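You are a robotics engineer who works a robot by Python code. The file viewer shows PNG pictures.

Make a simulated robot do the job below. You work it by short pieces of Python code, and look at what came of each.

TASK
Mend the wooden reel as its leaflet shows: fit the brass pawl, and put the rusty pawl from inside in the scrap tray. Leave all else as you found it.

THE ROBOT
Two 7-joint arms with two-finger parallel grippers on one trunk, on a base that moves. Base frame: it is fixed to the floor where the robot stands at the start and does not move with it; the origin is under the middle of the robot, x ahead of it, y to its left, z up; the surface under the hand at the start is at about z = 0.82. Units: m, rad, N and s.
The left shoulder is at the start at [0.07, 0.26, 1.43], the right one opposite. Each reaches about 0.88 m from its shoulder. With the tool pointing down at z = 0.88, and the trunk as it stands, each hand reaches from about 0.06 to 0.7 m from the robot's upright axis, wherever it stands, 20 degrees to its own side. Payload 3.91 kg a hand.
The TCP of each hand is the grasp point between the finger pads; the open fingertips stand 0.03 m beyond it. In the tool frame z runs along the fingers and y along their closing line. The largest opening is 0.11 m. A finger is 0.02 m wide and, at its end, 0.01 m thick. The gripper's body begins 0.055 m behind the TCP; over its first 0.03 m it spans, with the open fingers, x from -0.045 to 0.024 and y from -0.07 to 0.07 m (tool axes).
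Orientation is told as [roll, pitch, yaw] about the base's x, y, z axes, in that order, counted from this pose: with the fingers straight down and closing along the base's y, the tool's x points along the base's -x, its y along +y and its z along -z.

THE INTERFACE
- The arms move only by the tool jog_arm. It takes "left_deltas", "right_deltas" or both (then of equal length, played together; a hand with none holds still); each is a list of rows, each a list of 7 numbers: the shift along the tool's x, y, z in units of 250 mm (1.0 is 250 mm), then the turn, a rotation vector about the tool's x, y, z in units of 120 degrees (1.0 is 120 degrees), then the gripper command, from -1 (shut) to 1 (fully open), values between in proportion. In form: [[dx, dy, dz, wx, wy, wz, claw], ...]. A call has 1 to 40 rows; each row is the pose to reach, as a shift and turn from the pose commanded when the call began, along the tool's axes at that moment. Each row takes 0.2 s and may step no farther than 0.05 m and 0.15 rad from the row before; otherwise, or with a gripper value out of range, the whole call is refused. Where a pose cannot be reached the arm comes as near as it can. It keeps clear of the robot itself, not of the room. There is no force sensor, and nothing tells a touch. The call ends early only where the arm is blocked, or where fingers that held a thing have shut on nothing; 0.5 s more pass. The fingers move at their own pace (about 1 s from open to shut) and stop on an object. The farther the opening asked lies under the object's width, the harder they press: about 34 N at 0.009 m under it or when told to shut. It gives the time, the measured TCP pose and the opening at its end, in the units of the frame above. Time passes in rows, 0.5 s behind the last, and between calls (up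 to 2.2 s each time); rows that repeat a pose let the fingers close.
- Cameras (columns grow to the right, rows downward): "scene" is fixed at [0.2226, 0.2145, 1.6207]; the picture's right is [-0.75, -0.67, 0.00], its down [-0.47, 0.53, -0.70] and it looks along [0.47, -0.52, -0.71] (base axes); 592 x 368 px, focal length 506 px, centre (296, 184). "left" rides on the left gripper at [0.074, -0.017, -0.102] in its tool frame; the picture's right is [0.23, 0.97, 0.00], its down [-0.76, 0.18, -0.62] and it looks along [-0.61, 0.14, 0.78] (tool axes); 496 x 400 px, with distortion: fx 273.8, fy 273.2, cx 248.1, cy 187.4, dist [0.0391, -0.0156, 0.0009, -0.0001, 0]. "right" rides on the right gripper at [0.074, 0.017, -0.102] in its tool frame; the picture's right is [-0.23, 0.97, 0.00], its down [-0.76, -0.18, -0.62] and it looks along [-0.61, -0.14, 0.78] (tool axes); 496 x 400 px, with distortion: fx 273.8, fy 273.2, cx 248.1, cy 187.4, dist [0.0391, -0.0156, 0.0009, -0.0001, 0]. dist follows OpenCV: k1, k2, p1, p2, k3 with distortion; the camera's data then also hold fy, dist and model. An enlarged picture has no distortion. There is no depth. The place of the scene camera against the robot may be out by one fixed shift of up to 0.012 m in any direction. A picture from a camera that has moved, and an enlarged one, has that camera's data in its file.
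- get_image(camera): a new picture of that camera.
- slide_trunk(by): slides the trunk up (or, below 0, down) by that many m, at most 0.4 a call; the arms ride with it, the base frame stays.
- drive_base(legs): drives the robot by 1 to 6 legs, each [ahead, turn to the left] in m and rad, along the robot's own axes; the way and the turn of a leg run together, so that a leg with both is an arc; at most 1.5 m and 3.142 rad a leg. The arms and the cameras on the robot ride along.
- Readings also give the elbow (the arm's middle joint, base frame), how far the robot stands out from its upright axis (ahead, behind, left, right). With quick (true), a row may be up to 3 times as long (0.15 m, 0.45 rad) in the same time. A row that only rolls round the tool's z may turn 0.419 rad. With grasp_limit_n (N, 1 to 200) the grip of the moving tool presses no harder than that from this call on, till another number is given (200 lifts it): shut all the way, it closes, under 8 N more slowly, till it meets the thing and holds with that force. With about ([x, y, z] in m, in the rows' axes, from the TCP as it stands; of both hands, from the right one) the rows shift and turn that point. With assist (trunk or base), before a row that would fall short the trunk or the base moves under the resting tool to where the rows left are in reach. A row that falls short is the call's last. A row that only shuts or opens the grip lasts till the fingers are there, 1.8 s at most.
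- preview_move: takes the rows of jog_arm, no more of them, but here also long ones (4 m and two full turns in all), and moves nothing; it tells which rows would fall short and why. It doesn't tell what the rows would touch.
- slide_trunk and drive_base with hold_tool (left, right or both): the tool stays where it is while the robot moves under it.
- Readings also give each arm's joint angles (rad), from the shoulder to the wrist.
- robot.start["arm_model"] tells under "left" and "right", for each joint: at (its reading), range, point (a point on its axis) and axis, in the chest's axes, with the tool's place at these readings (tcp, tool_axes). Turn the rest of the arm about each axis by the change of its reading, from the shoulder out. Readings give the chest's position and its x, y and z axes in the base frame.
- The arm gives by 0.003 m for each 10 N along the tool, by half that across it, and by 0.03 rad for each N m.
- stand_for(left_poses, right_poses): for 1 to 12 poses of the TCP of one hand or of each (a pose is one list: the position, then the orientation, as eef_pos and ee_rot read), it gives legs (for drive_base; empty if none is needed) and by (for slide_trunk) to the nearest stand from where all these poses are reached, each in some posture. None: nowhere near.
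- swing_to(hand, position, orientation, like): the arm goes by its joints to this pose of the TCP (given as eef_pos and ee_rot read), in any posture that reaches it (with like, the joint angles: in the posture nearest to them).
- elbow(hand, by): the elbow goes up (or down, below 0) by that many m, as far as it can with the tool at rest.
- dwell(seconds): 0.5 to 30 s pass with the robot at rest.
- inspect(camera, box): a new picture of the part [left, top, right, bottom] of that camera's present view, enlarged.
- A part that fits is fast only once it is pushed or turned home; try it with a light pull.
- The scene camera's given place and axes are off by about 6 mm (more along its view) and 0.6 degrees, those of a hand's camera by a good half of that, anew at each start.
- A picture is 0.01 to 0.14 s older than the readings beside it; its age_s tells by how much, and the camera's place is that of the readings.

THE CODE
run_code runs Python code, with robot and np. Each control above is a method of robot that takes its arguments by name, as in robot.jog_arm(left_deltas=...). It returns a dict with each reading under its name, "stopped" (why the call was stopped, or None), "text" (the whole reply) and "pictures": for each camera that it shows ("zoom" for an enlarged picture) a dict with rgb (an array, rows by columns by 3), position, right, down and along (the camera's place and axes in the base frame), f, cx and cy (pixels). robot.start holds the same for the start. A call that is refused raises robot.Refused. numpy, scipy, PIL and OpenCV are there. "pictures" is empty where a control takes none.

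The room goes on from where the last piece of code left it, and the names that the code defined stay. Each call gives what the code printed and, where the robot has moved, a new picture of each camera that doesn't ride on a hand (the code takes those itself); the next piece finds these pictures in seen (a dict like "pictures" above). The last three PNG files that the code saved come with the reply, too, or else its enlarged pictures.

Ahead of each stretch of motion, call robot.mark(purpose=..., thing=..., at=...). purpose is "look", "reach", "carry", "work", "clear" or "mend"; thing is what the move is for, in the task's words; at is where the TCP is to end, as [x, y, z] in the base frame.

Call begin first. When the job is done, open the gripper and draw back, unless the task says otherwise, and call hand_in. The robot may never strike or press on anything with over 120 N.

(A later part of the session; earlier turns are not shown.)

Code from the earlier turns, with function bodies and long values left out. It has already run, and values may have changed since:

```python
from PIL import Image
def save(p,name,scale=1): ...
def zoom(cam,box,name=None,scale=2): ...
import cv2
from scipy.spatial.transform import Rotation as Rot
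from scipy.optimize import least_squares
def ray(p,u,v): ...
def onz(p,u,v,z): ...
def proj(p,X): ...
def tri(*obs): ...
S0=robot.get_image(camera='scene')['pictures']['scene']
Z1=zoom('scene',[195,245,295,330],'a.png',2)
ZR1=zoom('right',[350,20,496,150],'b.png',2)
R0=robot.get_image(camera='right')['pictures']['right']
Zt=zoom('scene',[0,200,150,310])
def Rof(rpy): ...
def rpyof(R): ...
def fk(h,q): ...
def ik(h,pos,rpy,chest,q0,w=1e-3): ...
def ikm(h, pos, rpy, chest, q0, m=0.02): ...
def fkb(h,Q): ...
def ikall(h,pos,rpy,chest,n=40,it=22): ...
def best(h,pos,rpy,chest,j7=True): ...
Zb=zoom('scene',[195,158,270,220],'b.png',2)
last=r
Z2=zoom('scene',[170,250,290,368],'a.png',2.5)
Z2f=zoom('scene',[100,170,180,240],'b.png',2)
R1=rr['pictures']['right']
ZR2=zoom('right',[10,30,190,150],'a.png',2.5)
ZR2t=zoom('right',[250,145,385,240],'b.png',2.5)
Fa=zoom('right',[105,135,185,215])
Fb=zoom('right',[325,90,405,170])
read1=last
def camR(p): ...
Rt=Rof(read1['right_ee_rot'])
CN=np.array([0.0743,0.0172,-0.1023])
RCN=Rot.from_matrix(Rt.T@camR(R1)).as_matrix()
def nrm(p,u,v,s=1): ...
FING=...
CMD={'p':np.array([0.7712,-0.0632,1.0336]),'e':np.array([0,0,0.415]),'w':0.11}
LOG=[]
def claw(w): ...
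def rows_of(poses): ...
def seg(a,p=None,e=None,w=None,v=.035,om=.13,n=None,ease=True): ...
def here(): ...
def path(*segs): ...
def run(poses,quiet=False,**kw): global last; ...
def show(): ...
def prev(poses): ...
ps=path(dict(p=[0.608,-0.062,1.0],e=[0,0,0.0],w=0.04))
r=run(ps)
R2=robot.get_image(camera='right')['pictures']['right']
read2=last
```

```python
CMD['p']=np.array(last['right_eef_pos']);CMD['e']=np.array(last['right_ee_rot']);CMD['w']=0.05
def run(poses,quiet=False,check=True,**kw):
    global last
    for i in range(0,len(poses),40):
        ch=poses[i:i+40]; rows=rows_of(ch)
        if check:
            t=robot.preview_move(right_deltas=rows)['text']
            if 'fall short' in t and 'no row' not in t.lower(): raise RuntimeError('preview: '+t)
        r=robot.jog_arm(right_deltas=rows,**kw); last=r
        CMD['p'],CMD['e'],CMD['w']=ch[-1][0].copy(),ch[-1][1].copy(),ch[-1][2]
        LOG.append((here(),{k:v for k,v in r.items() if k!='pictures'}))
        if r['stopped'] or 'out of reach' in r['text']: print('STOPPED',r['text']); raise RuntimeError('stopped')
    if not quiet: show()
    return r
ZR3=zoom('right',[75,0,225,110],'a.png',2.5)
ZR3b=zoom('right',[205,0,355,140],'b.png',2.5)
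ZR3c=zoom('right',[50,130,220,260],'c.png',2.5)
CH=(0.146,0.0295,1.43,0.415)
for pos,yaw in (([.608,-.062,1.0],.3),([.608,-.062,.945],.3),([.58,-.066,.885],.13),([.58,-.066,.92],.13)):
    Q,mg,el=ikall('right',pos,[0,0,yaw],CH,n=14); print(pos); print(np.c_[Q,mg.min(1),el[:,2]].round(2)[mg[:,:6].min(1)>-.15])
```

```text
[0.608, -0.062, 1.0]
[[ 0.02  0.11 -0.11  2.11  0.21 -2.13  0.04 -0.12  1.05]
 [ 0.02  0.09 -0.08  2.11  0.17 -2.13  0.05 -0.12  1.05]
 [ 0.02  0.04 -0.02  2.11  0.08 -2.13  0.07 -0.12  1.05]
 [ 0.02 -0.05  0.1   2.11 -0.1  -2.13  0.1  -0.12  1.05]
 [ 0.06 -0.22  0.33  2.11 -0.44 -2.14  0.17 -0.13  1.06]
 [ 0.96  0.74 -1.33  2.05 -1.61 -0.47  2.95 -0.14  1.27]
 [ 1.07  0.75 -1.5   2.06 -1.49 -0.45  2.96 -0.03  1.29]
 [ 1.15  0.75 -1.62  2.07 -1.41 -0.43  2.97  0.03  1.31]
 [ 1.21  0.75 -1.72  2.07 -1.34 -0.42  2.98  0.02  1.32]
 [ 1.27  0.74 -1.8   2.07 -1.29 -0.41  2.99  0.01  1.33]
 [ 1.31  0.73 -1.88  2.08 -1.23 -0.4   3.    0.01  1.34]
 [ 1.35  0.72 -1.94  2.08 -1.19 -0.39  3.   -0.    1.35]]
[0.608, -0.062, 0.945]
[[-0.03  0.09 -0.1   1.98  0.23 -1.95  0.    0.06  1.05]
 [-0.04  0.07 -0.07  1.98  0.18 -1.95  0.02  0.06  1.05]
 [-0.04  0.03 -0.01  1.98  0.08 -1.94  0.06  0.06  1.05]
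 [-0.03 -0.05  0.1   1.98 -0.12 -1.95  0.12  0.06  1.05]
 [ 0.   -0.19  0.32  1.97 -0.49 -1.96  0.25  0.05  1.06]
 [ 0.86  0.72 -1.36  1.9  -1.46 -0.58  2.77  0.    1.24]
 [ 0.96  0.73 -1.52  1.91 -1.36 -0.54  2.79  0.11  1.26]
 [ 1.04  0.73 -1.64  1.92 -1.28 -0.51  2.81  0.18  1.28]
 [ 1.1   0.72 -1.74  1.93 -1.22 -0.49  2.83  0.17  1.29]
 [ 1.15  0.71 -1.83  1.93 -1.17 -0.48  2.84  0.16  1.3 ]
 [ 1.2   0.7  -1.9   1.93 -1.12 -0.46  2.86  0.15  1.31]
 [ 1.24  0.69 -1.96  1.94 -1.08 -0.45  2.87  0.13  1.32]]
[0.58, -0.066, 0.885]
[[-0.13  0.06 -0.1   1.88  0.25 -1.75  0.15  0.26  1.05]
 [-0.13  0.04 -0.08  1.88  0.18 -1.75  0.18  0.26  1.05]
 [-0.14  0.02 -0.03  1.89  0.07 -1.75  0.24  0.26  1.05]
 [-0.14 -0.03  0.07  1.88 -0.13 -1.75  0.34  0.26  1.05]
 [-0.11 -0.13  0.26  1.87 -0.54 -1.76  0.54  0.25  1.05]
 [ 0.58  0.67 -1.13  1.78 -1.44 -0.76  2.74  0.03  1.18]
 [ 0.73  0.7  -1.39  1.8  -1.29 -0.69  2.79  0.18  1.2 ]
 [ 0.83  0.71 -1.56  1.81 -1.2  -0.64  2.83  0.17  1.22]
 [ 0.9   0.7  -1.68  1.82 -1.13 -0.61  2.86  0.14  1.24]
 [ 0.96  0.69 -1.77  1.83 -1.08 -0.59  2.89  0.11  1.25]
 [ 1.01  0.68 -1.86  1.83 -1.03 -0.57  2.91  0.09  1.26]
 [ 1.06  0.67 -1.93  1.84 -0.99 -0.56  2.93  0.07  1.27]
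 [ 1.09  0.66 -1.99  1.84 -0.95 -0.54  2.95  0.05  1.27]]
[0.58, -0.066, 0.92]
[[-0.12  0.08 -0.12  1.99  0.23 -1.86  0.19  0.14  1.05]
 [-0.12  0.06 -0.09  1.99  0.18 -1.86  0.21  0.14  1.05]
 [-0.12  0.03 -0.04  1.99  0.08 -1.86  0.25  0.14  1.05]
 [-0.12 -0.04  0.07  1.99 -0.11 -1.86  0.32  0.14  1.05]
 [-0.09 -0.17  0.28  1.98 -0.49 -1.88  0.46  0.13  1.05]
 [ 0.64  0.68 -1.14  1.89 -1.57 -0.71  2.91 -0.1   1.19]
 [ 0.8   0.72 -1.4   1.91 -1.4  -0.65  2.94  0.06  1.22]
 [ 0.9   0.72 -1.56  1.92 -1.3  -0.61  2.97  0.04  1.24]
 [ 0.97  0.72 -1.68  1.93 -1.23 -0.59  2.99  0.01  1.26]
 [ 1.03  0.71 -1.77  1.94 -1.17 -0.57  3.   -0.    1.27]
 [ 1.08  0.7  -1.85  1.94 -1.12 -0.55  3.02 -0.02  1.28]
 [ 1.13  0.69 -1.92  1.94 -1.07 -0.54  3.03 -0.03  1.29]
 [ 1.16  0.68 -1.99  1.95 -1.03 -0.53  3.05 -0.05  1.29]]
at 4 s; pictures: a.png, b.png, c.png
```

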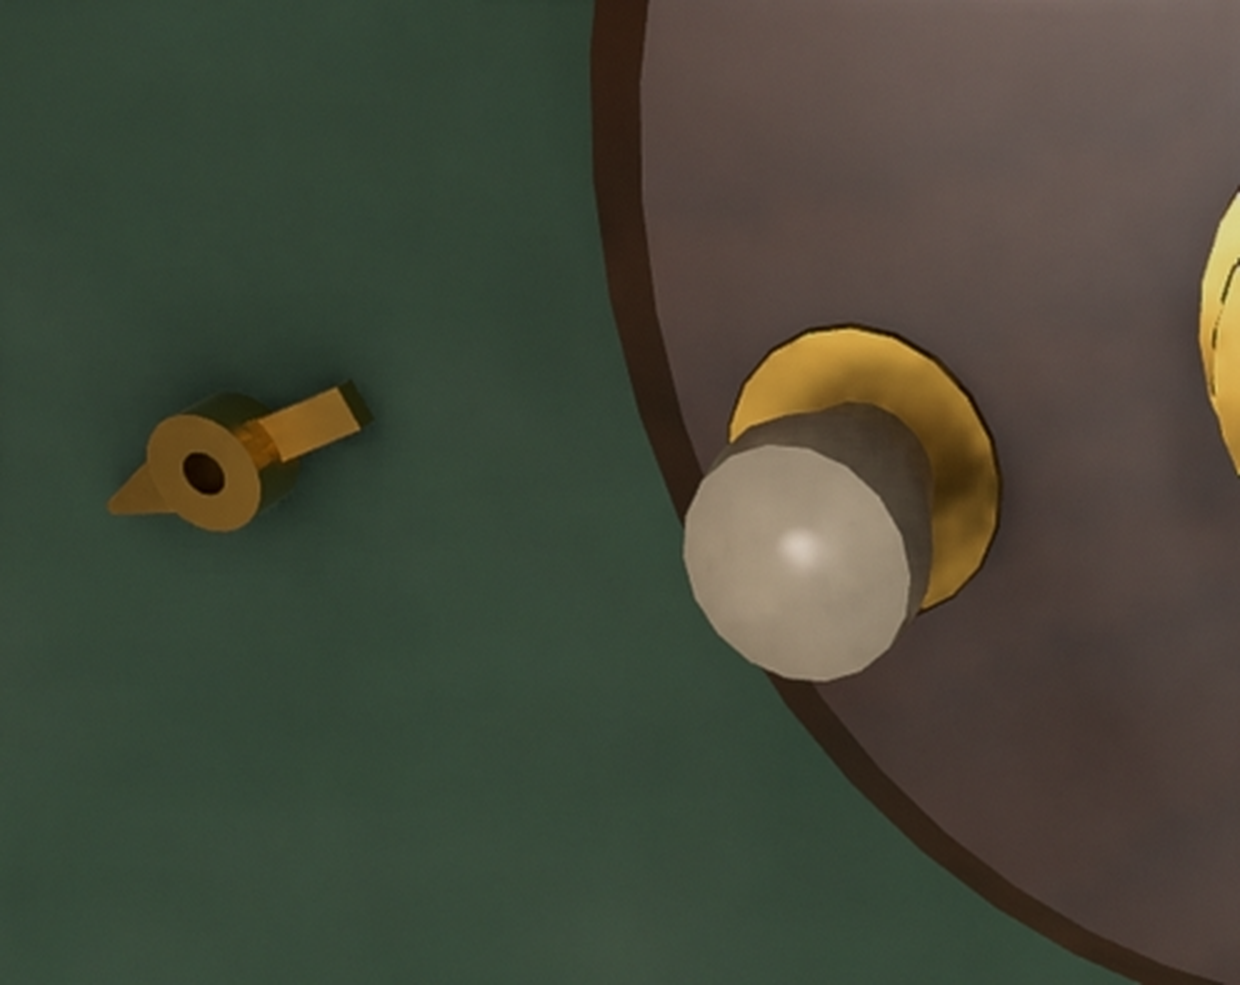

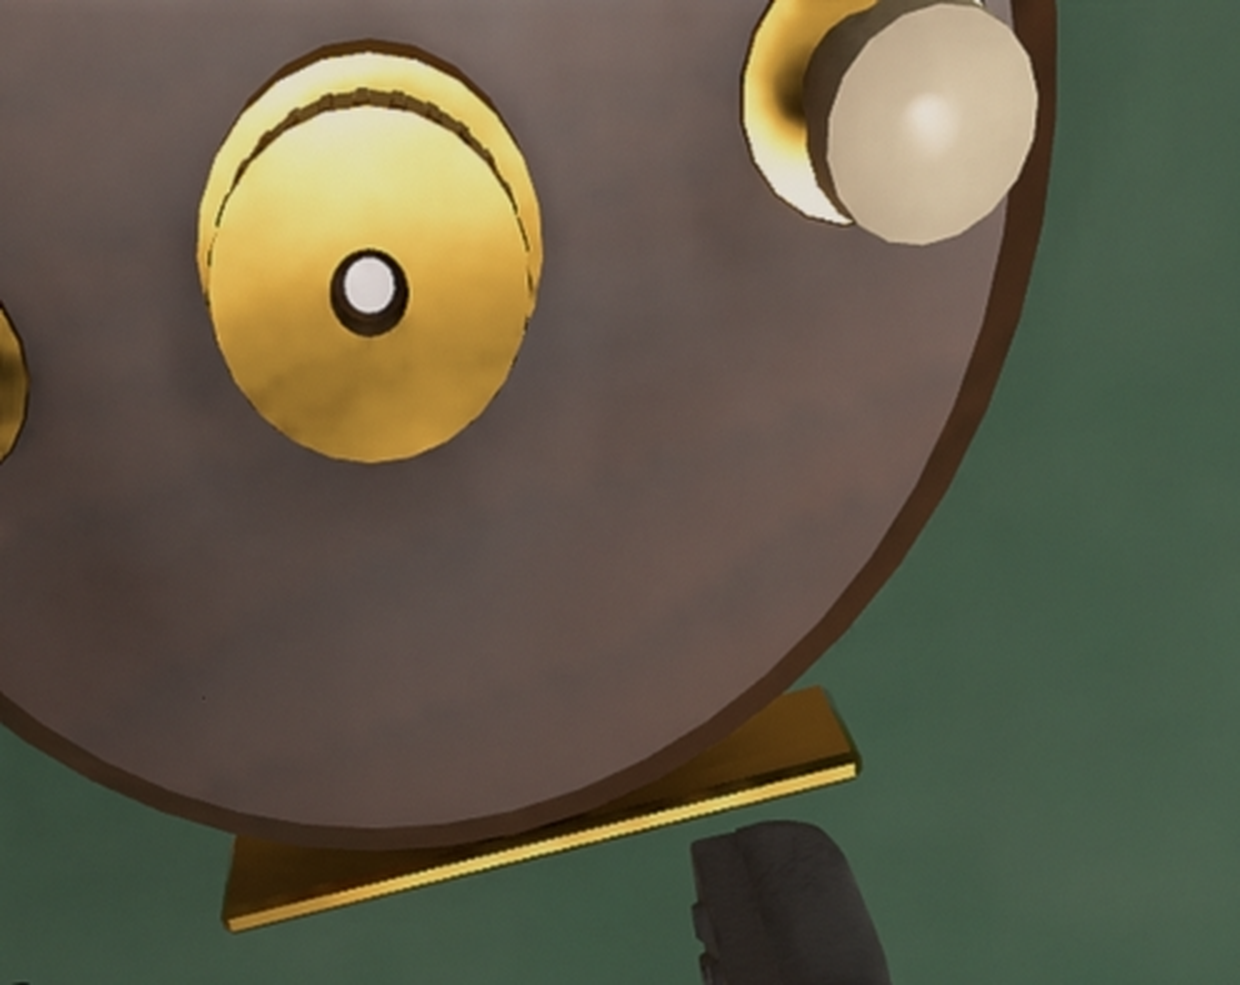

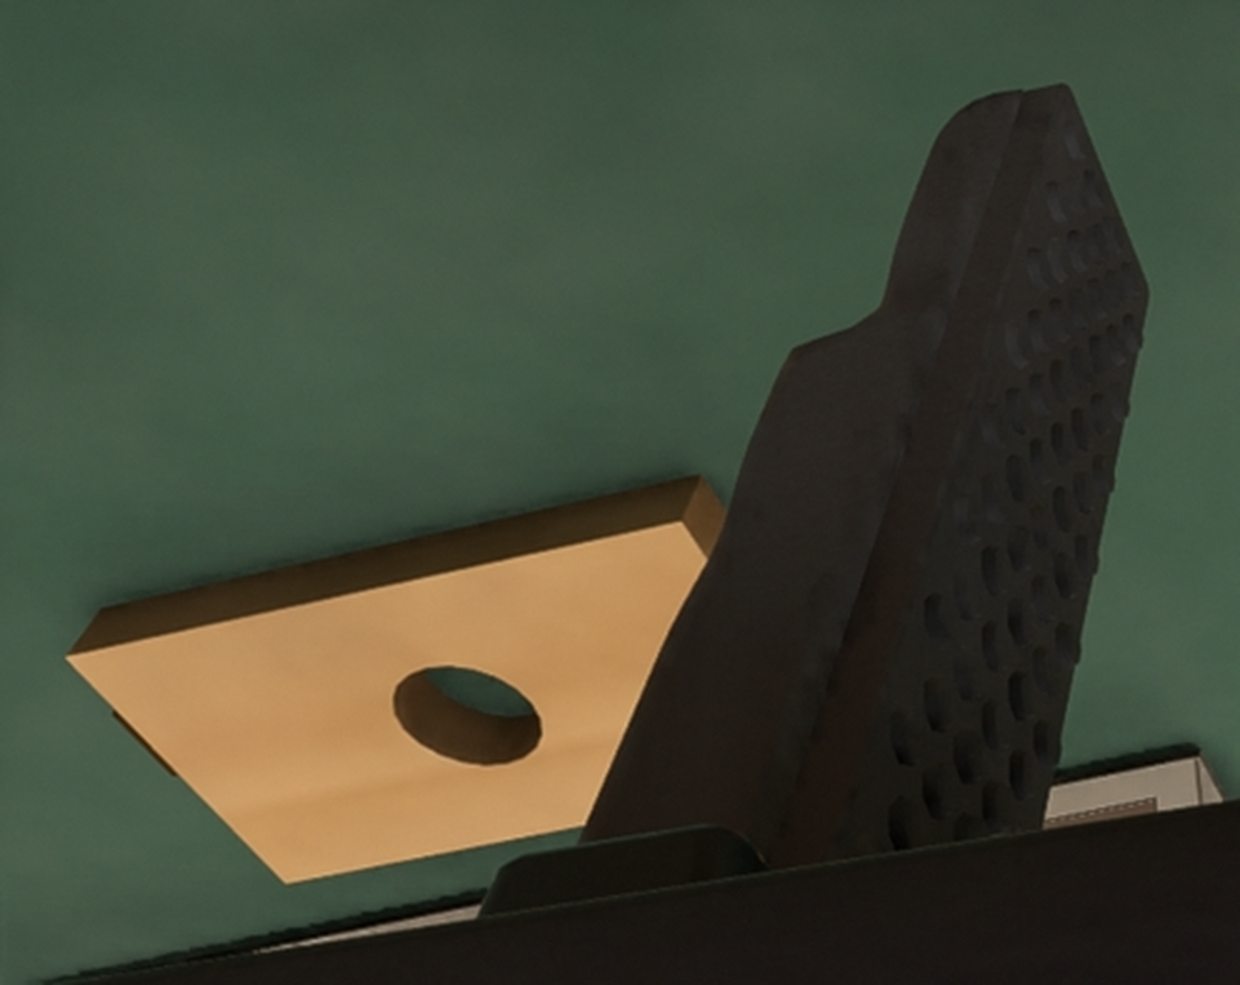

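```python
CN=np.array([0.0743,0.0174,-0.1024])
RCN=Rot.from_matrix([Rof(rd['right_ee_rot']).T@camR(p) for rd,p in ((robot.start,R0),(read1,R1),(read2,R2))]).mean().as_matrix()
def toolpose(rd,p):
    R1_=Rof(rd['right_ee_rot']); R2_=Rot.from_matrix(camR(p)).as_matrix()@RCN.T
    R=Rot.from_matrix([R1_,R2_]).mean().as_matrix()
    return (np.array(rd['right_eef_pos'])+p['position']-R@CN)/2,R
VIEWS={'v0':toolpose(robot.start,R0),'v1':toolpose(read1,R1),'v2':toolpose(read2,R2)}
OBS=[]
def ob(name,view,p,u,v,s,sig=1.): OBS.append((name,view,nrm(p,u,v,s),sig*1.5/s/p['f']+1e-4))
ob('pawl','S',Z1,898,180,2);ob('pawl','v0',ZR1,267,521,2);ob('pawl','v2',ZR3,203,473,2.5)
ob('tail','S',Z1,860,251,2);ob('tail','v0',ZR1,341,472,2);ob('tail','v2',ZR3,348,407,2.5)
ob('point','S',Z1,938,149,2);ob('point','v2',ZR3,110,509,2.5)
ob('nut','S',Z1,428,339,2);ob('nut','v2',ZR3b,369,292,2.5)
ob('hR','S',Z2,845,115,2.5,2);ob('hR','v2',ZR3,798,565,2.5,3)
ob('hL','S',Z2,564,422,2.5,2);ob('hL','v2',ZR3b,931,127,2.5,3)
ob('bNL','S',Zb,522,635,2);ob('bNL','v1',ZR2,565,250,2.5);ob('bNL','v2',ZR3c,682,521,2.5)
ob('bNL0','S',Zb,526,684,2);ob('bNL0','v1',ZR2,599,227,2.5,2);ob('bNL0','v2',ZR3c,700,475,2.5)
ob('bFL','S',Zb,222,471,2);ob('bFL','v1',ZR2,689,694,2.5)
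ob('bNR','S',Zb,961,211,2);ob('bNR','v2',ZR3c,66,657,2.5)
ob('bFR','S',Zb,672,67,2);ob('bFR','v2',ZR3c,287,884,2.5)
ob('screw','S',Zb,341,623,2);ob('screw','v1',ZR2,714,468,2.5)
ob('hole','S',Zb,600,337,2);ob('hole','v1',ZR2,210,468,2.5);ob('hole','v2',ZR3c,468,716,2.5)
ob('trayNR0','S',Zt,775,312,2,2);ob('trayNR0','v1',ZR2t,147,211,2.5,3)
ob('label','S',Zt,655,359,2);ob('label','v1',ZR2t,422,294,2.5)
ob('label2','S',Zt,452,525,2);ob('label2','v1',ZR2t,906,313,2.5)
SP=np.array(S0['position']);SR=Rot.from_matrix(camR(S0)).as_matrix()
rv=lambda x:Rot.from_rotvec(x).as_matrix()
CAL={}
def bundle(verbose=True):
    names=sorted({o[0] for o in OBS}); vs=list(VIEWS)
    def cams(x):
        C={'S':(SP+x[0:3],rv(x[3:6])@SR)}; c=CN+x[6:9]; Rc=rv(x[9:12])@RCN; T={}
        for i,v in enumerate(vs):
            d=x[14+6*i:20+6*i]; P=VIEWS[v][0]+d[:3]; R=rv(d[3:])@VIEWS[v][1]; C[v]=(P+R@c,R@Rc); T[v]=(P,R)
        return C,c,Rc,T
    n0=14+6*len(vs); x=np.zeros(n0+3*len(names)); C=cams(x)[0]
    for j,nm in enumerate(names):
        A=np.zeros((3,3));b=np.zeros(3)
        for o in OBS:
            if o[0]==nm:
                d=C[o[1]][1]@np.r_[o[2],1]; d/=np.linalg.norm(d); M=np.eye(3)-np.outer(d,d);A+=M;b+=M@C[o[1]][0]
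        x[n0+3*j:n0+3*j+3]=np.linalg.solve(A,b)
    def f(x):
        C,c,Rc,T=cams(x); X=dict(zip(names,x[n0:].reshape(-1,3))); res=[]
        for nm,v,n,s in OBS:
            q=C[v][1].T@(X[nm]-C[v][0]); res+=list((q[:2]/q[2]-n)/s)
        for n,sx,y in FING:
            q=Rc.T@(np.array([sx*(.0097+x[12]),y,.03+x[13]])-c); res+=list((q[:2]/q[2]-n)/.002)
        res+=list(x[0:3]/.008)+list(x[3:6]/.008)+list(x[6:9]/.003)+list(x[9:12]/.005)+[x[12]/.0005,x[13]/.0007]
        d=x[14:n0].reshape(-1,6); res+=list((d[:,:3]/.0004).ravel())+list((d[:,3:]/.001).ravel())
        return np.array(res)
    s=least_squares(f,x,x_scale=.001,loss='soft_l1'); C,c,Rc,T=cams(s.x)
    sd=np.sqrt(np.diag(np.linalg.inv(s.jac.T@s.jac)))
    CAL.update(C=C,c=c,Rc=Rc,T=T,X=dict(zip(names,s.x[n0:].reshape(-1,3))))
    if verbose:
        print('scene',s.x[:6],'hand',s.x[6:14],'sd',sd[6:12]); print('rms',np.sqrt(np.mean(s.fun**2)),[(o[0],o[1],s.fun[2*i:2*i+2].round(1)) for i,o in enumerate(OBS) if np.abs(s.fun[2*i:2*i+2]).max()>2.5])
        for j,nm in enumerate(names): print(nm,CAL['X'][nm],(sd[n0+3*j:n0+3*j+3]*1e3).round(1))
bundle()
```

```text
scene [-0.0023 -0.0084  0.0014 -0.0057  0.0052  0.0107] hand [ 0.0002  0.001   0.0003  0.0033 -0.0038 -0.0033 -0.0001 -0.    ] sd [0.0006 0.0008 0.0008 0.0045 0.0039 0.0024]
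rms 0.31668189164439015 []
bFL [ 0.8643 -0.2087  0.8323] [2.2 2.  3.4]
bFR [ 0.8836 -0.3372  0.8317] [2.8 3.  3.1]
bNL [ 0.7957 -0.2185  0.832 ] [1.2 1.5 2. ]
bNL0 [ 0.7955 -0.2186  0.8194] [1.4 1.6 2.2]
bNR [ 0.8144 -0.3469  0.8319] [2.1 2.8 2.7]
hL [ 0.6    -0.0146  0.9345] [0.7 0.6 2. ]
hR [ 0.6127 -0.1034  0.9347] [1.  1.  3.1]
hole [ 0.839  -0.2777  0.8324] [1.5 2.  2.2]
label [0.891  0.0243 0.839 ] [1.7 1.  2.3]
label2 [0.8806 0.0931 0.8401] [1.6 1.  2.3]
nut [ 0.6063 -0.0591  0.9336] [0.6 0.4 1.9]
pawl [ 0.619  -0.1961  0.8305] [0.8 1.1 1.2]
point [ 0.6228 -0.213   0.8216] [0.9 1.5 2.2]
screw [ 0.8288 -0.2047  0.8216] [1.5 1.7 2.6]
tail [ 0.6156 -0.1804  0.8236] [0.8 1.1 1.2]
trayNR0 [ 0.8969 -0.0138  0.8195] [2.4 1.2 3.3]
at 4 s; pictures: none, as the robot has not moved
```

```python
def cal(p,view=None,rd=None):
    q=dict(p)
    if view is not None: P,R=CAL['C'][view]
    else:
        Pt,Rt=toolpose(rd or last,p); P,R=Pt+Rt@CAL['c'],Rt@CAL['Rc']
    q.update(position=P,right=R[:,0],down=R[:,1],along=R[:,2]); return q
def circfit(q,pts,s,c=None,z=None,r=None):
    def un(x): return (x[:2] if c is None else np.array(c)),(x[2] if z is None else z),(x[3] if r is None else r)
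    def f(x):
        cc,zz,rr=un(x); return np.r_[[np.linalg.norm(onz(q,(u+.5)/s,(v+.5)/s,zz)[:2]-cc)-rr for u,v in pts],1e-5*(x-x0)]
    m=np.mean(pts,0)/s; z0=z or .9; x0=np.r_[onz(q,*m,z0)[:2],z0,.01]
    so=least_squares(f,x0); return (*un(so.x),np.abs(so.fun).max())
def overlay(q,circles,name,s=2.5,pts=(),gamma=1):
    im=np.array(Image.fromarray(q['rgb']).resize((int(q['rgb'].shape[1]*s),int(q['rgb'].shape[0]*s)),Image.LANCZOS))
    im=(255*(im/255.)**gamma).astype(np.uint8)
    a=np.linspace(0,2*np.pi,48,endpoint=False)
    for c,r in circles:
        for u,v in proj(q,np.array(c)+r*np.c_[np.cos(a),np.sin(a),0*a])*s: cv2.circle(im,(int(u),int(v)),1,(0,255,255),-1)
    for X in pts:
        u,v=proj(q,X)[0]*s; cv2.drawMarker(im,(int(u),int(v)),(255,0,0),cv2.MARKER_CROSS,12,1)
    Image.fromarray(im).save(name)
AX=CAL['X']['nut'][:2].copy()
q=cal(Z1,'S')
print('nut top',circfit(q,[(357,341),(428,282),(499,339),(432,400)],2,c=AX))
print('nut bot',circfit(q,[(433,430),(395,420),(475,416)],2,c=AX,r=.0130))
print('hub top',circfit(q,[(356,388),(436,454),(517,385)],2,c=AX))
print('hub bot',circfit(q,[(438,484),(385,468),(495,464)],2,c=AX,r=.015))
q=cal(Z2,'S')
print('spool top',circfit(q,[(442,350),(705,584),(996,320),(900,150)],2.5,c=AX))
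print('spool rim',circfit(q,[(422,375),(705,621),(1020,340)],2.5,c=AX))
print('spool low',circfit(q,[(720,684),(560,646),(900,620)],2.5,c=AX))
print('back top',circfit(q,[(730,726),(600,703),(900,672)],2.5,c=AX))
print('back bot',circfit(q,[(735,746),(600,722),(900,692)],2.5,c=AX))
q=cal(ZR3b,'v2'); print('nut',circfit(q,[(209,290),(368,106),(529,285),(370,463)],2.5,z=.9336))
print('hub',circfit(q,[(197,250),(368,53),(543,245)],2.5,z=.92))
```

```text
nut top (array([ 0.6063, -0.0591]), np.float64(0.9331212108314544), np.float64(0.013018596420899392), np.float64(0.00016871192277008104))
nut bot (array([ 0.6063, -0.0591]), np.float64(0.8883282817639687), 0.013, np.float64(0.003331197517468064))
hub top (array([ 0.6063, -0.0591]), np.float64(0.9182258697528561), np.float64(0.015001721796714702), np.float64(0.0002260680319872265))
hub bot (array([ 0.6063, -0.0591]), np.float64(0.907913482004876), 0.015, np.float64(0.0003482546863425324))
spool top (array([ 0.6063, -0.0591]), np.float64(0.9086325765484397), np.float64(0.05797163169894429), np.float64(0.00017353285101926602))
spool rim (array([ 0.6063, -0.0591]), np.float64(0.9023467642146952), np.float64(0.0627076801025101), np.float64(6.757044440593163e-05))
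spool low (array([ 0.6063, -0.0591]), np.float64(0.8749791760882165), np.float64(0.06163521602532852), np.float64(0.0004131058827607087))
back top (array([ 0.6063, -0.0591]), np.float64(0.8548486840150594), np.float64(0.06098009789444846), np.float64(0.0003585867279704974))
back bot (array([ 0.6063, -0.0591]), np.float64(0.8478952842844402), np.float64(0.0617663800869751), np.float64(8.448679705373718e-05))
nut (array([ 0.6065, -0.0591]), 0.9336, np.float64(0.012970470409183732), np.float64(2.4802641796018224e-05))
hub (array([ 0.6063, -0.059 ]), 0.92, np.float64(0.01492369081591751), np.float64(5.686770925148466e-08))
at 4 s; pictures: none, as the robot has not moved
```

```python
robot.mark(purpose='reach',thing='nut of the wooden reel',at=[AX[0],AX[1],0.9525])
ps=path(dict(p=[AX[0],AX[1],0.976],e=[0,0,0.38],w=0.037)); prev(ps)
run(ps)
read3=last
ZR4=zoom('right',[140,30,360,205],'a.png',2.5)
ZR4b=zoom('right',[50,60,170,160],'b.png',2)
Z4=zoom('scene',[185,225,285,315],'c.png',2)
```

```text
every row is in reach
pos [0.6076, -0.056, 0.976] rot [-0.001, 0.0, 0.375] w 0.0372 | err mm [1.3 3.1 0. ] q [1.183, 0.723, -1.758, 2.009, -1.281, -0.45, 2.859] chest z 1.4298
at 5 s; pictures: scene, a.png, b.png, c.png
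```

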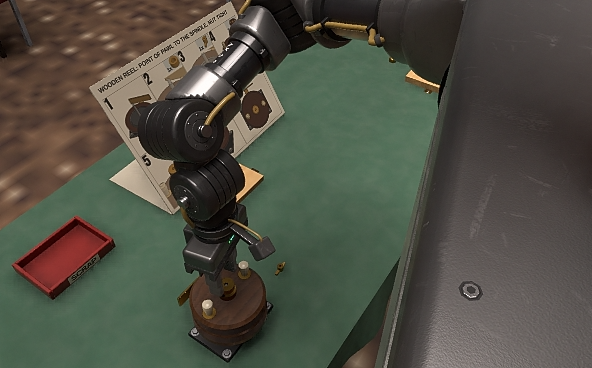

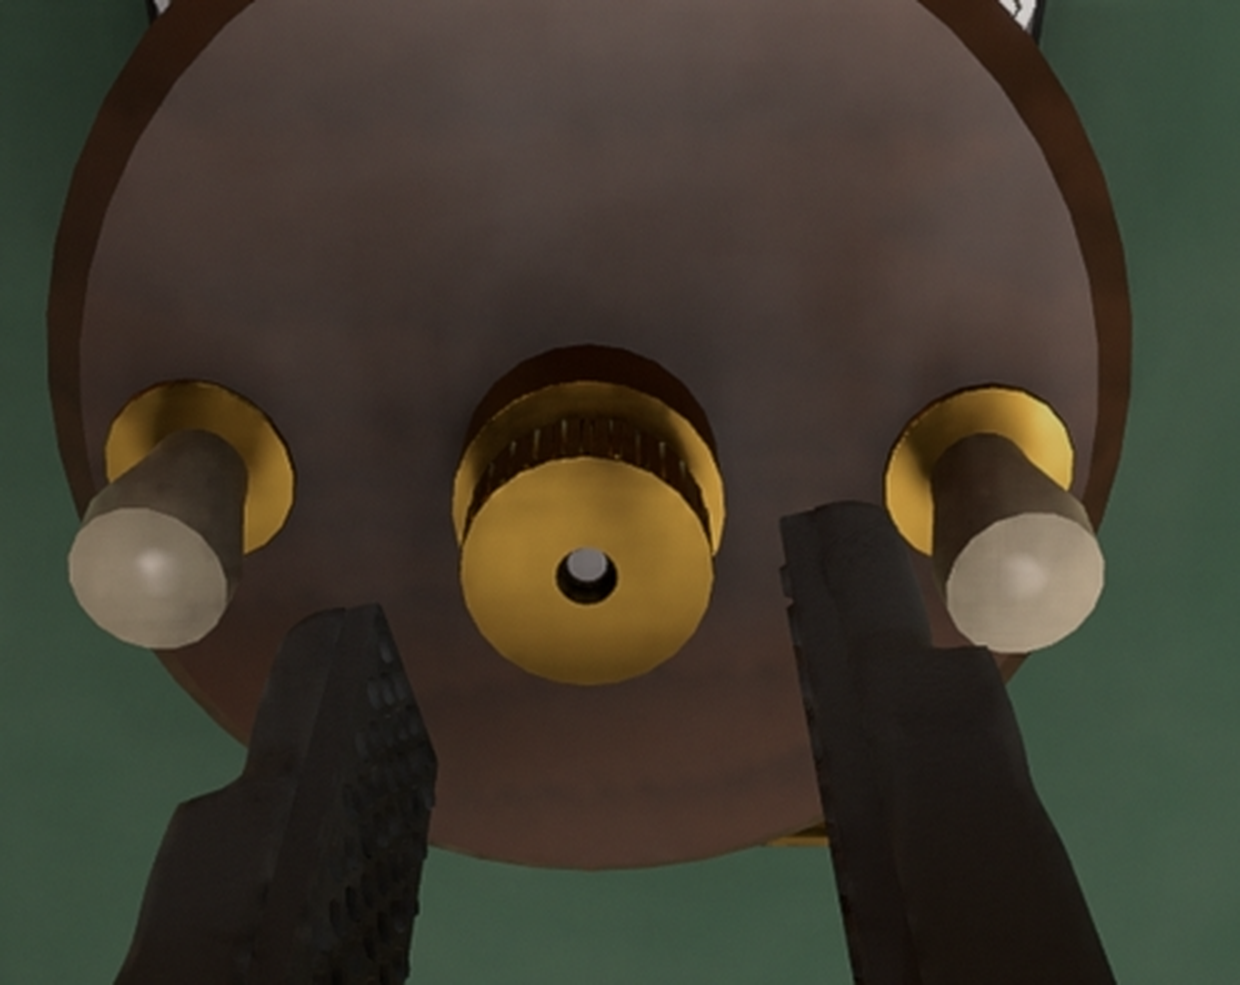

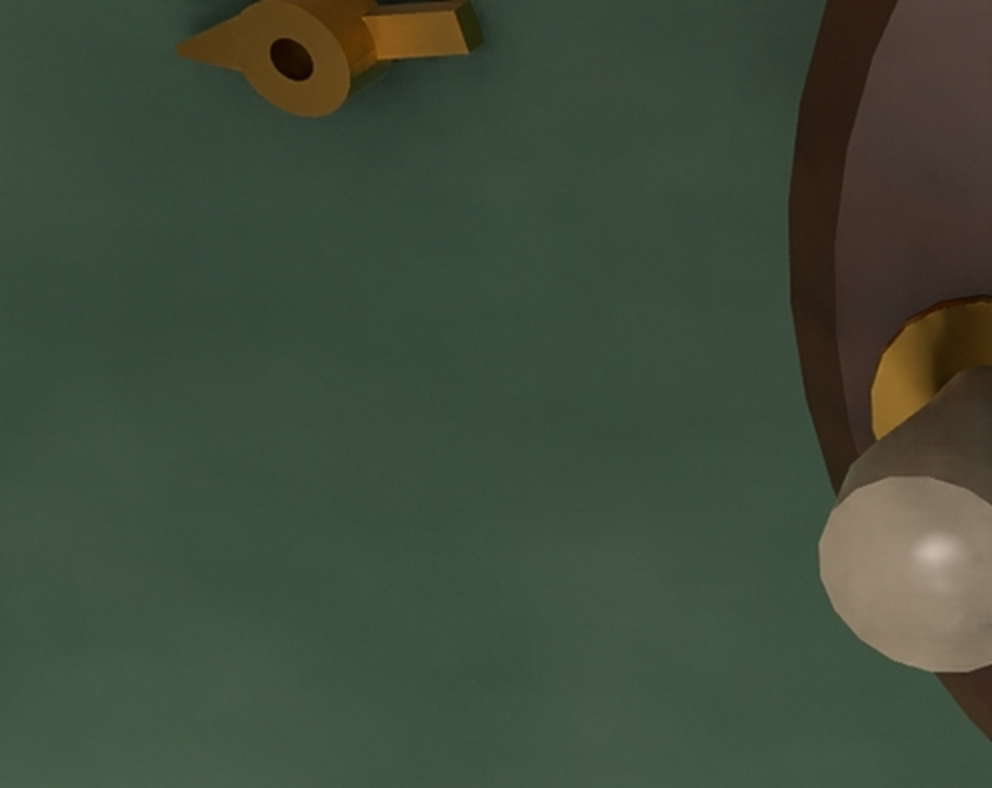

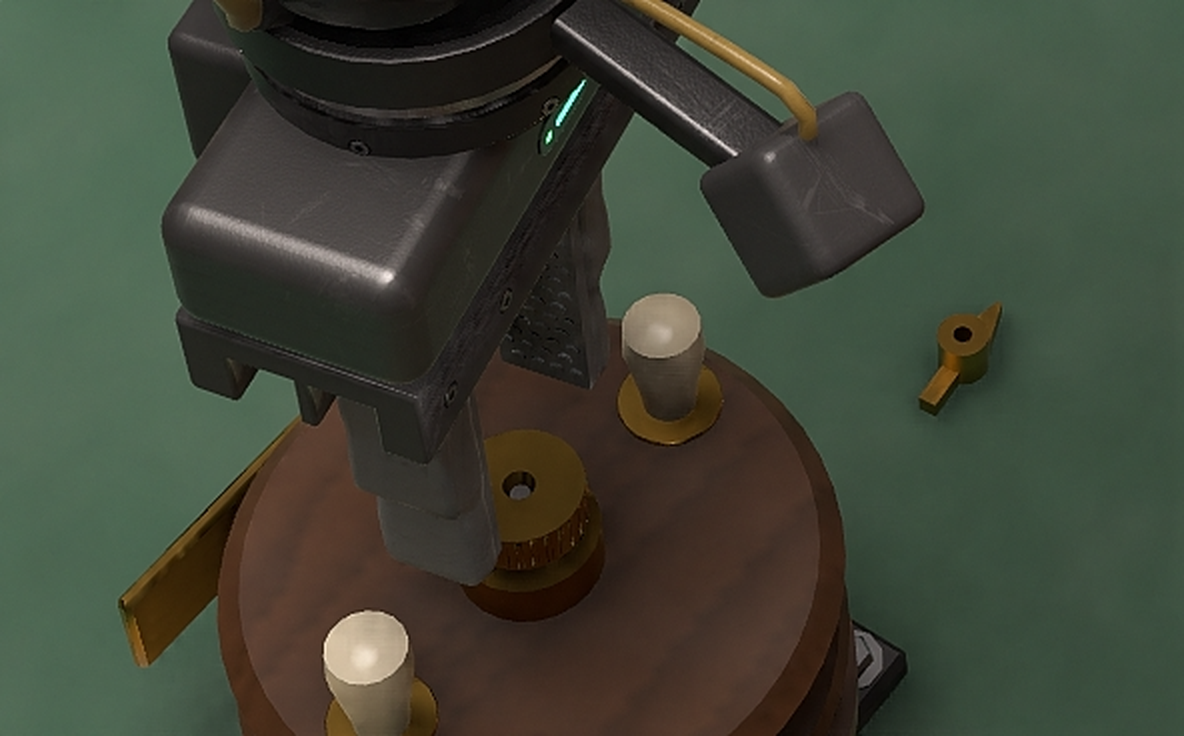

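```python
VIEWS['v3']=toolpose(read3,ZR4)
ob('nut','v3',ZR4,587,576,2.5);ob('hR','v3',ZR4,148,580,2.5,2);ob('hL','v3',ZR4,1024,585,2.5,2)
ob('pawl','v3',ZR4b,292,60,2);ob('point','v3',ZR4b,179,50,2);ob('tail','v3',ZR4b,463,31,2)
bundle(); print(CAL['T']['v3'][0],rpyof(CAL['T']['v3'][1]),VIEWS['v3'][0])
P,R=CAL['T']['v3']; print(proj(cal(Z4,'S'),[P+R@[.0097,-.0186,.03],P+R@[-.0097,-.0186,.03]])*2)
P,R=CAL['T']['v1']; print(proj(cal(Z2f,'S'),[P+R@[.0097,.0551,.03],P+R@[.0097,-.0551,.03],P+R@[-.0097,-.0551,.03]])*2)
AX=CAL['X']['nut'][:2].copy(); q=cal(ZR4,'v3')
print('nut bottom',circfit(q,[(590,418),(590,418)],2.5,c=AX,r=.013),'hub top',circfit(q,[(590,381),(453,500),(724,505)],2.5,c=AX),'hub bot',circfit(q,[(592,345),(592,345)],2.5,c=AX,r=.015))
```

```text
scene [-0.0024 -0.0087  0.0007 -0.005   0.0045  0.0105] hand [ 0.0002  0.0009  0.0003  0.0022 -0.0039 -0.0033 -0.0001 -0.    ] sd [0.0006 0.0007 0.0008 0.0038 0.0037 0.0024]
rms 0.4314203959341952 []
bFL [ 0.8641 -0.2082  0.8323] [2.1 1.8 3.2]
bFR [ 0.8838 -0.337   0.8312] [2.6 2.7 2.9]
bNL [ 0.7956 -0.218   0.8319] [1.2 1.3 1.9]
bNL0 [ 0.7954 -0.2181  0.8194] [1.4 1.4 2.1]
bNR [ 0.8145 -0.3465  0.8314] [2.1 2.6 2.6]
hL [ 0.6002 -0.0143  0.9344] [0.6 0.6 1.6]
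hR [ 0.6129 -0.1032  0.9344] [0.8 0.6 1.8]
hole [ 0.8389 -0.2772  0.8323] [1.5 1.7 2.1]
label [0.8909 0.0246 0.8392] [1.6 1.  2.1]
label2 [0.8804 0.0934 0.8404] [1.5 1.  2. ]
nut [ 0.6065 -0.0588  0.9331] [0.6 0.4 1.4]
pawl [ 0.6191 -0.1957  0.8302] [0.7 0.9 1.1]
point [ 0.6228 -0.2123  0.8218] [0.9 1.2 1.7]
screw [ 0.8287 -0.2042  0.8216] [1.5 1.5 2.5]
tail [ 0.6157 -0.1799  0.8232] [0.8 0.9 1.2]
trayNR0 [ 0.8967 -0.0135  0.8197] [2.4 1.1 3.1]
[ 0.6074 -0.0573  0.9758] [-0.0013  0.001   0.3756] [ 0.6075 -0.056   0.9756]
[[592.0714 389.8194]
 [502.9721 360.329 ]]
[[647.1658 602.0673]
 [994.0313 113.0234]
 [888.6984  86.1936]]
nut bottom (array([ 0.6065, -0.0588]), np.float64(0.9235241143991232), 0.013, np.float64(2.3524114399123165e-07)) hub top (array([ 0.6065, -0.0588]), np.float64(0.9185279298132165), np.float64(0.014971163761237614), np.float64(9.055145576322698e-06)) hub bot (array([ 0.6065, -0.0588]), np.float64(0.9080088296569743), 0.015, np.float64(8.008829656974248e-08))
at 5 s; pictures: none, as the robot has not moved
```

```python
CMD['p']=CAL['T']['v3'][0].copy(); CMD['e']=rpyof(CAL['T']['v3'][1])
run(path(dict(p=[AX[0],AX[1],0.9525],e=[0,0,0.33],v=.015)))
read4=last; ZR5=zoom('right',[170,90,330,220],'a.png',2.5)
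q=cal(ZR5); overlay(q,[((*AX,.9331),.013),((*AX,.9331),.0028)],'a.png')
print(toolpose(last,ZR5)[0])
run(path(dict(w=0.0,n=1)))
ZR6=zoom('right',[170,90,330,220]); overlay(cal(ZR6),[((*AX,.9331),.013),((*AX,.9331),.0028)],'b.png'); print(toolpose(last,ZR6)[0])
```

```text
pos [0.6068, -0.0576, 0.9524] rot [0.001, 0.003, 0.331] w 0.0372 | err mm [ 0.3  1.2 -0.1] q [1.129, 0.717, -1.756, 1.948, -1.236, -0.478, 2.836] chest z 1.4299
[ 0.6075 -0.0572  0.9527]
pos [0.6071, -0.0589, 0.9527] rot [0.003, 0.003, 0.331] w 0.0245 | err mm [ 0.6 -0.1  0.2] q [1.127, 0.719, -1.756, 1.95, -1.234, -0.478, 2.834] chest z 1.4299
[ 0.6074 -0.0583  0.9531]
at 7 s; pictures: scene, a.png, b.png
```

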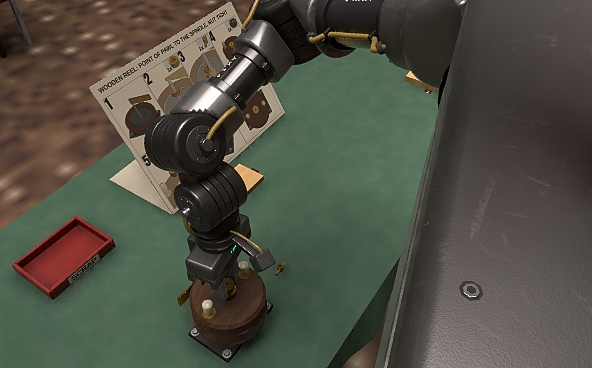

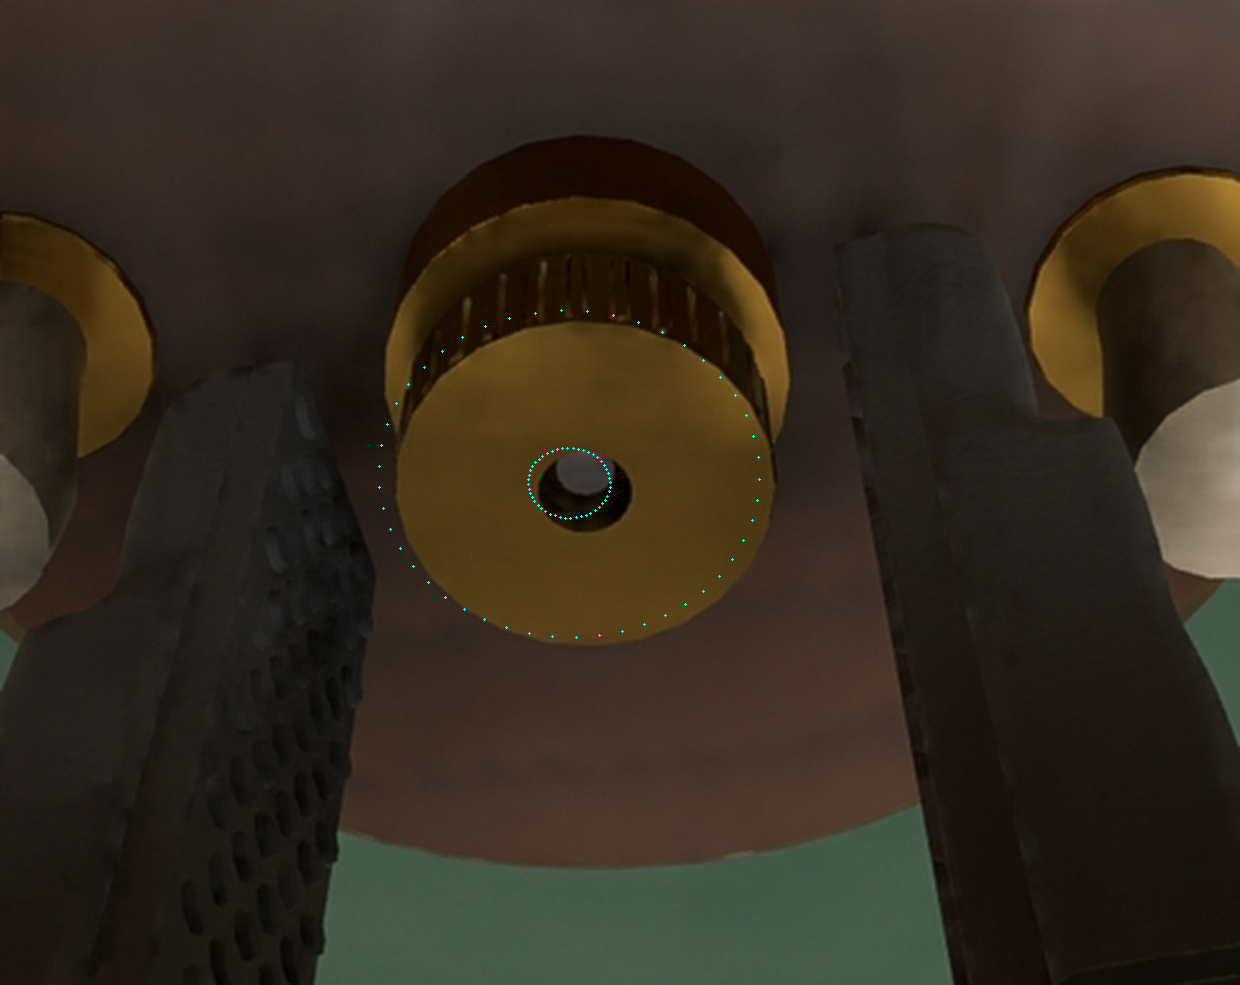

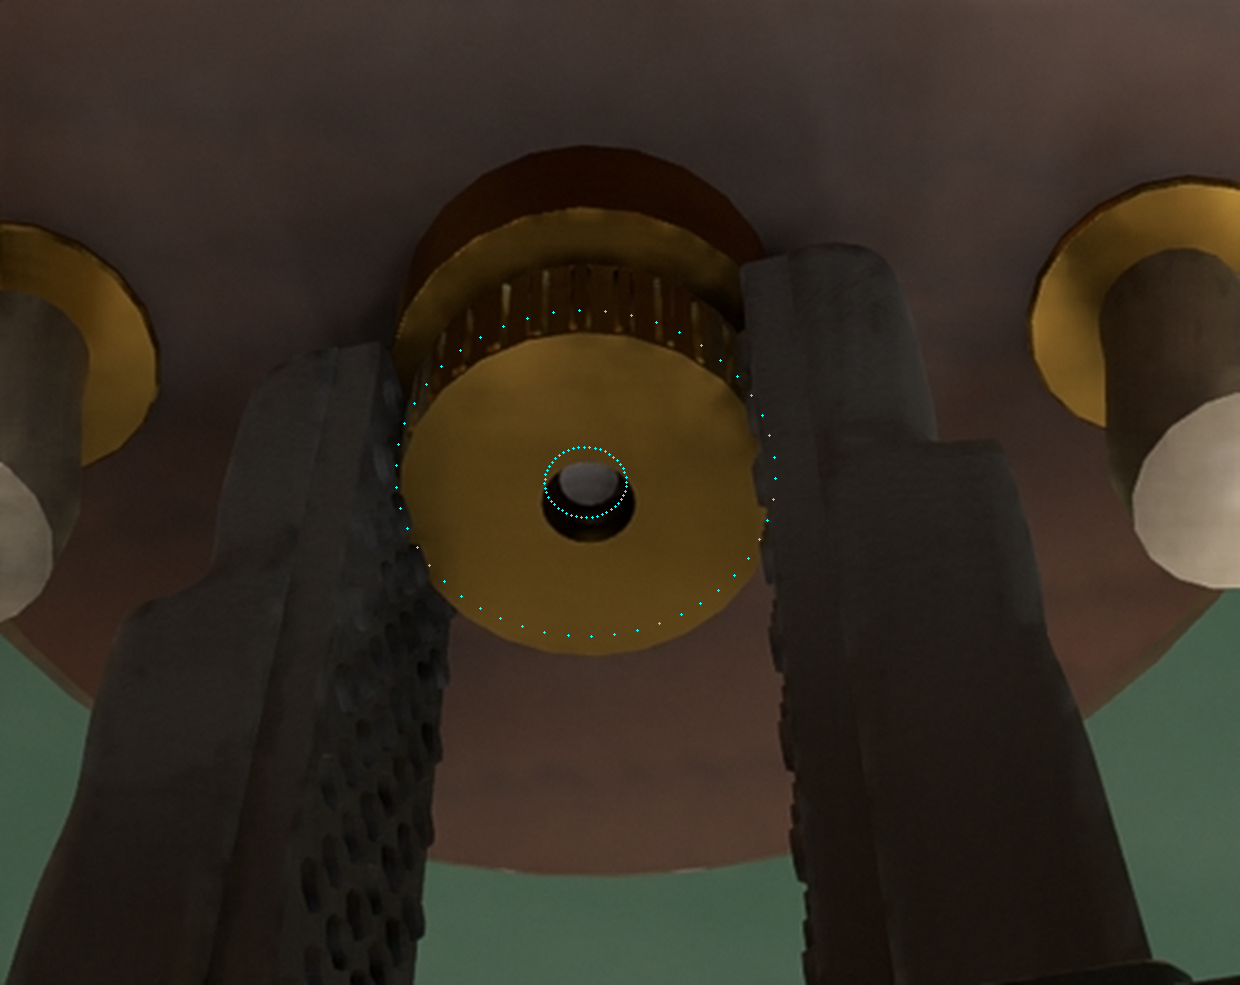

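```python
def intool(p):
    q=dict(p); R=CAL['Rc']; q.update(position=CAL['c'],right=R[:,0],down=R[:,1],along=R[:,2]); return q
print('nut in tool',onz(intool(ZR6),589/2.5,502/2.5,.0194))
robot.mark(purpose='work',thing='unscrew the nut',at=[AX[0],AX[1],0.9525])
ps=path(dict(e=[0,0,0.33+3.0],om=.36))
prev(ps); run(ps)
read7=last; ZR7=zoom('right',[170,90,330,220]); overlay(cal(ZR7),[((*AX,.9331),.013),((*AX,.9185),.015)],'a.png',gamma=.8); print(toolpose(last,ZR7)[0])
R7=robot.get_image(camera='right')['pictures']['right']; save(R7,'b.png',2)
```

```text
nut in tool [-0.0002 -0.0002  0.0194]
every row is in reach
pos [0.6052, -0.0595, 0.9533] rot [0.0, -0.002, -2.947] w 0.0244 | err mm [-1.3 -0.7  0.8] q [1.292, 0.674, -2.025, 1.97, -1.058, -0.435, -0.119] chest z 1.4299
[ 0.6047 -0.0591  0.9531]
at 9 s; pictures: scene, a.png, b.png
```

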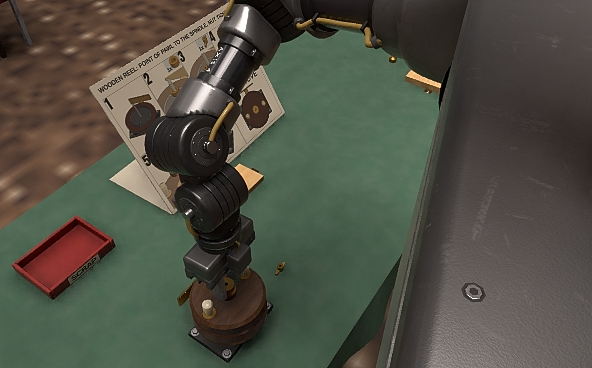

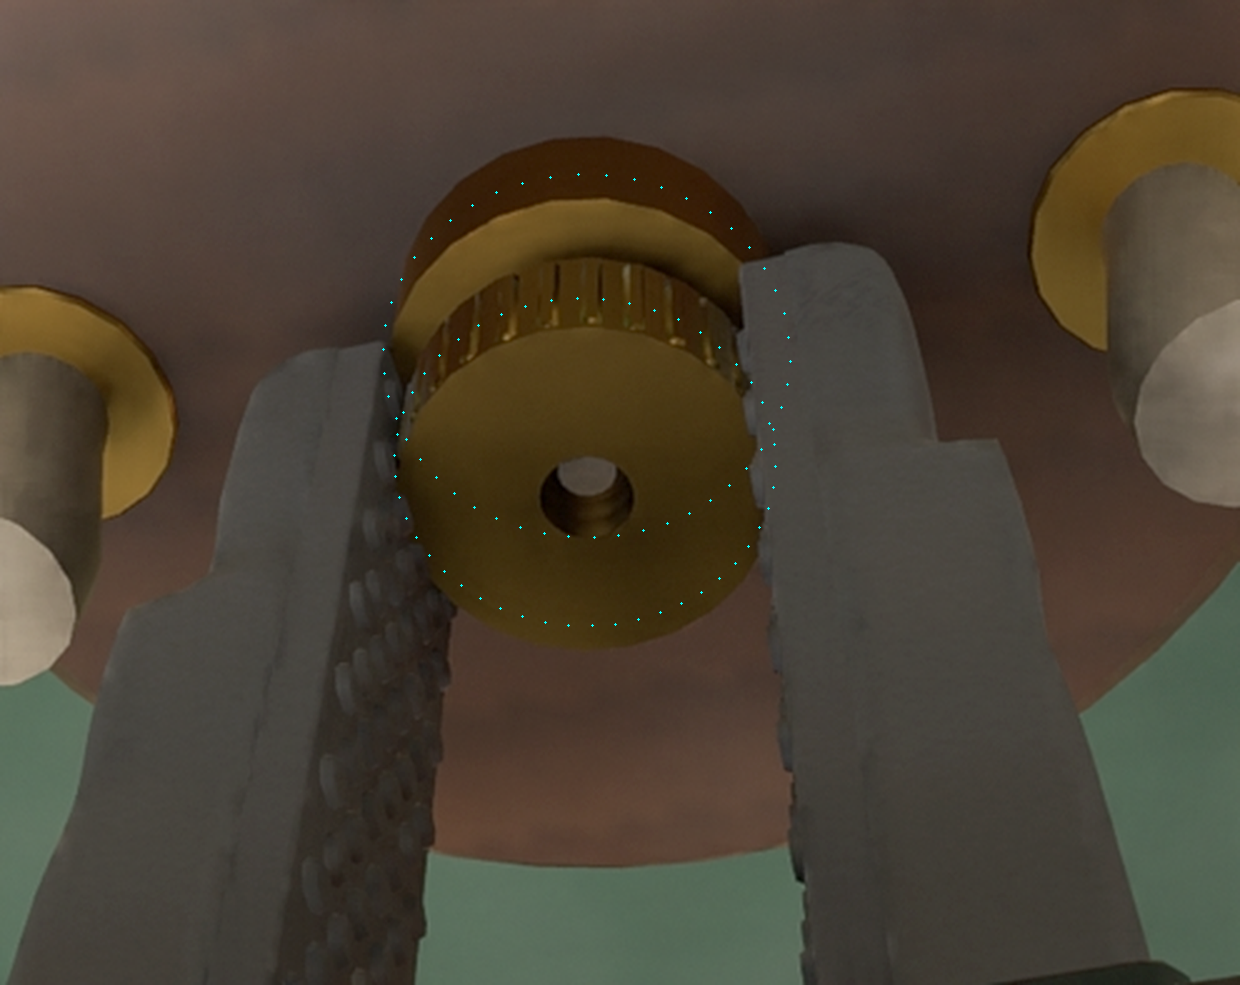

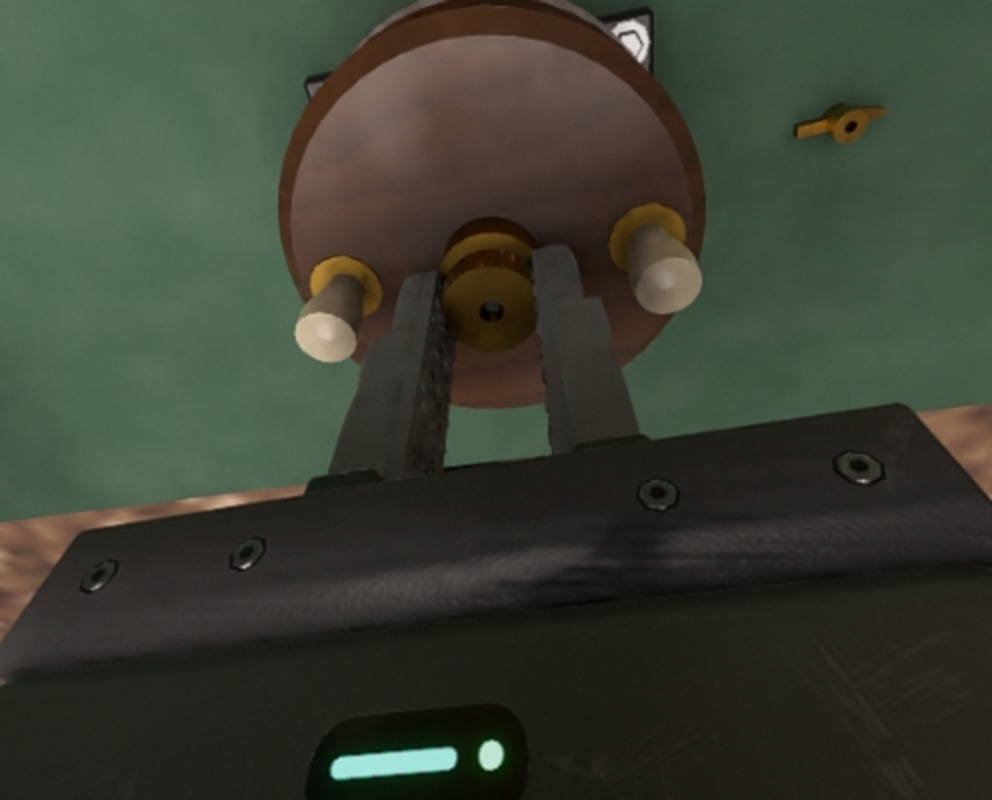

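```python
ZR7b=zoom('right',[280,0,470,165],'a.png',2.5)
run(path(dict(p=CMD['p']+[0,0,.0012],e=[0,0,6.1],om=.14,ease=False)) if False else path(dict(e=[0,0,6.1],om=.36)))
read8=last; ZR8=zoom('right',[170,90,330,220]); overlay(cal(ZR8),[((*AX,.9185),.015)],'b.png',gamma=.8); print(toolpose(last,ZR8)[0])
Z8=zoom('scene',[195,255,265,315],'c.png',2)
```

```text
pos [0.6079, -0.0576, 0.9539] rot [-0.002, -0.002, -0.182] w 0.0244 | err mm [1.4 1.2 1.4] q [1.412, 0.613, -2.227, 1.981, -0.911, -0.401, -2.84] chest z 1.4284
[ 0.6076 -0.058   0.9535]
at 12 s; pictures: scene, a.png, b.png, c.png
```

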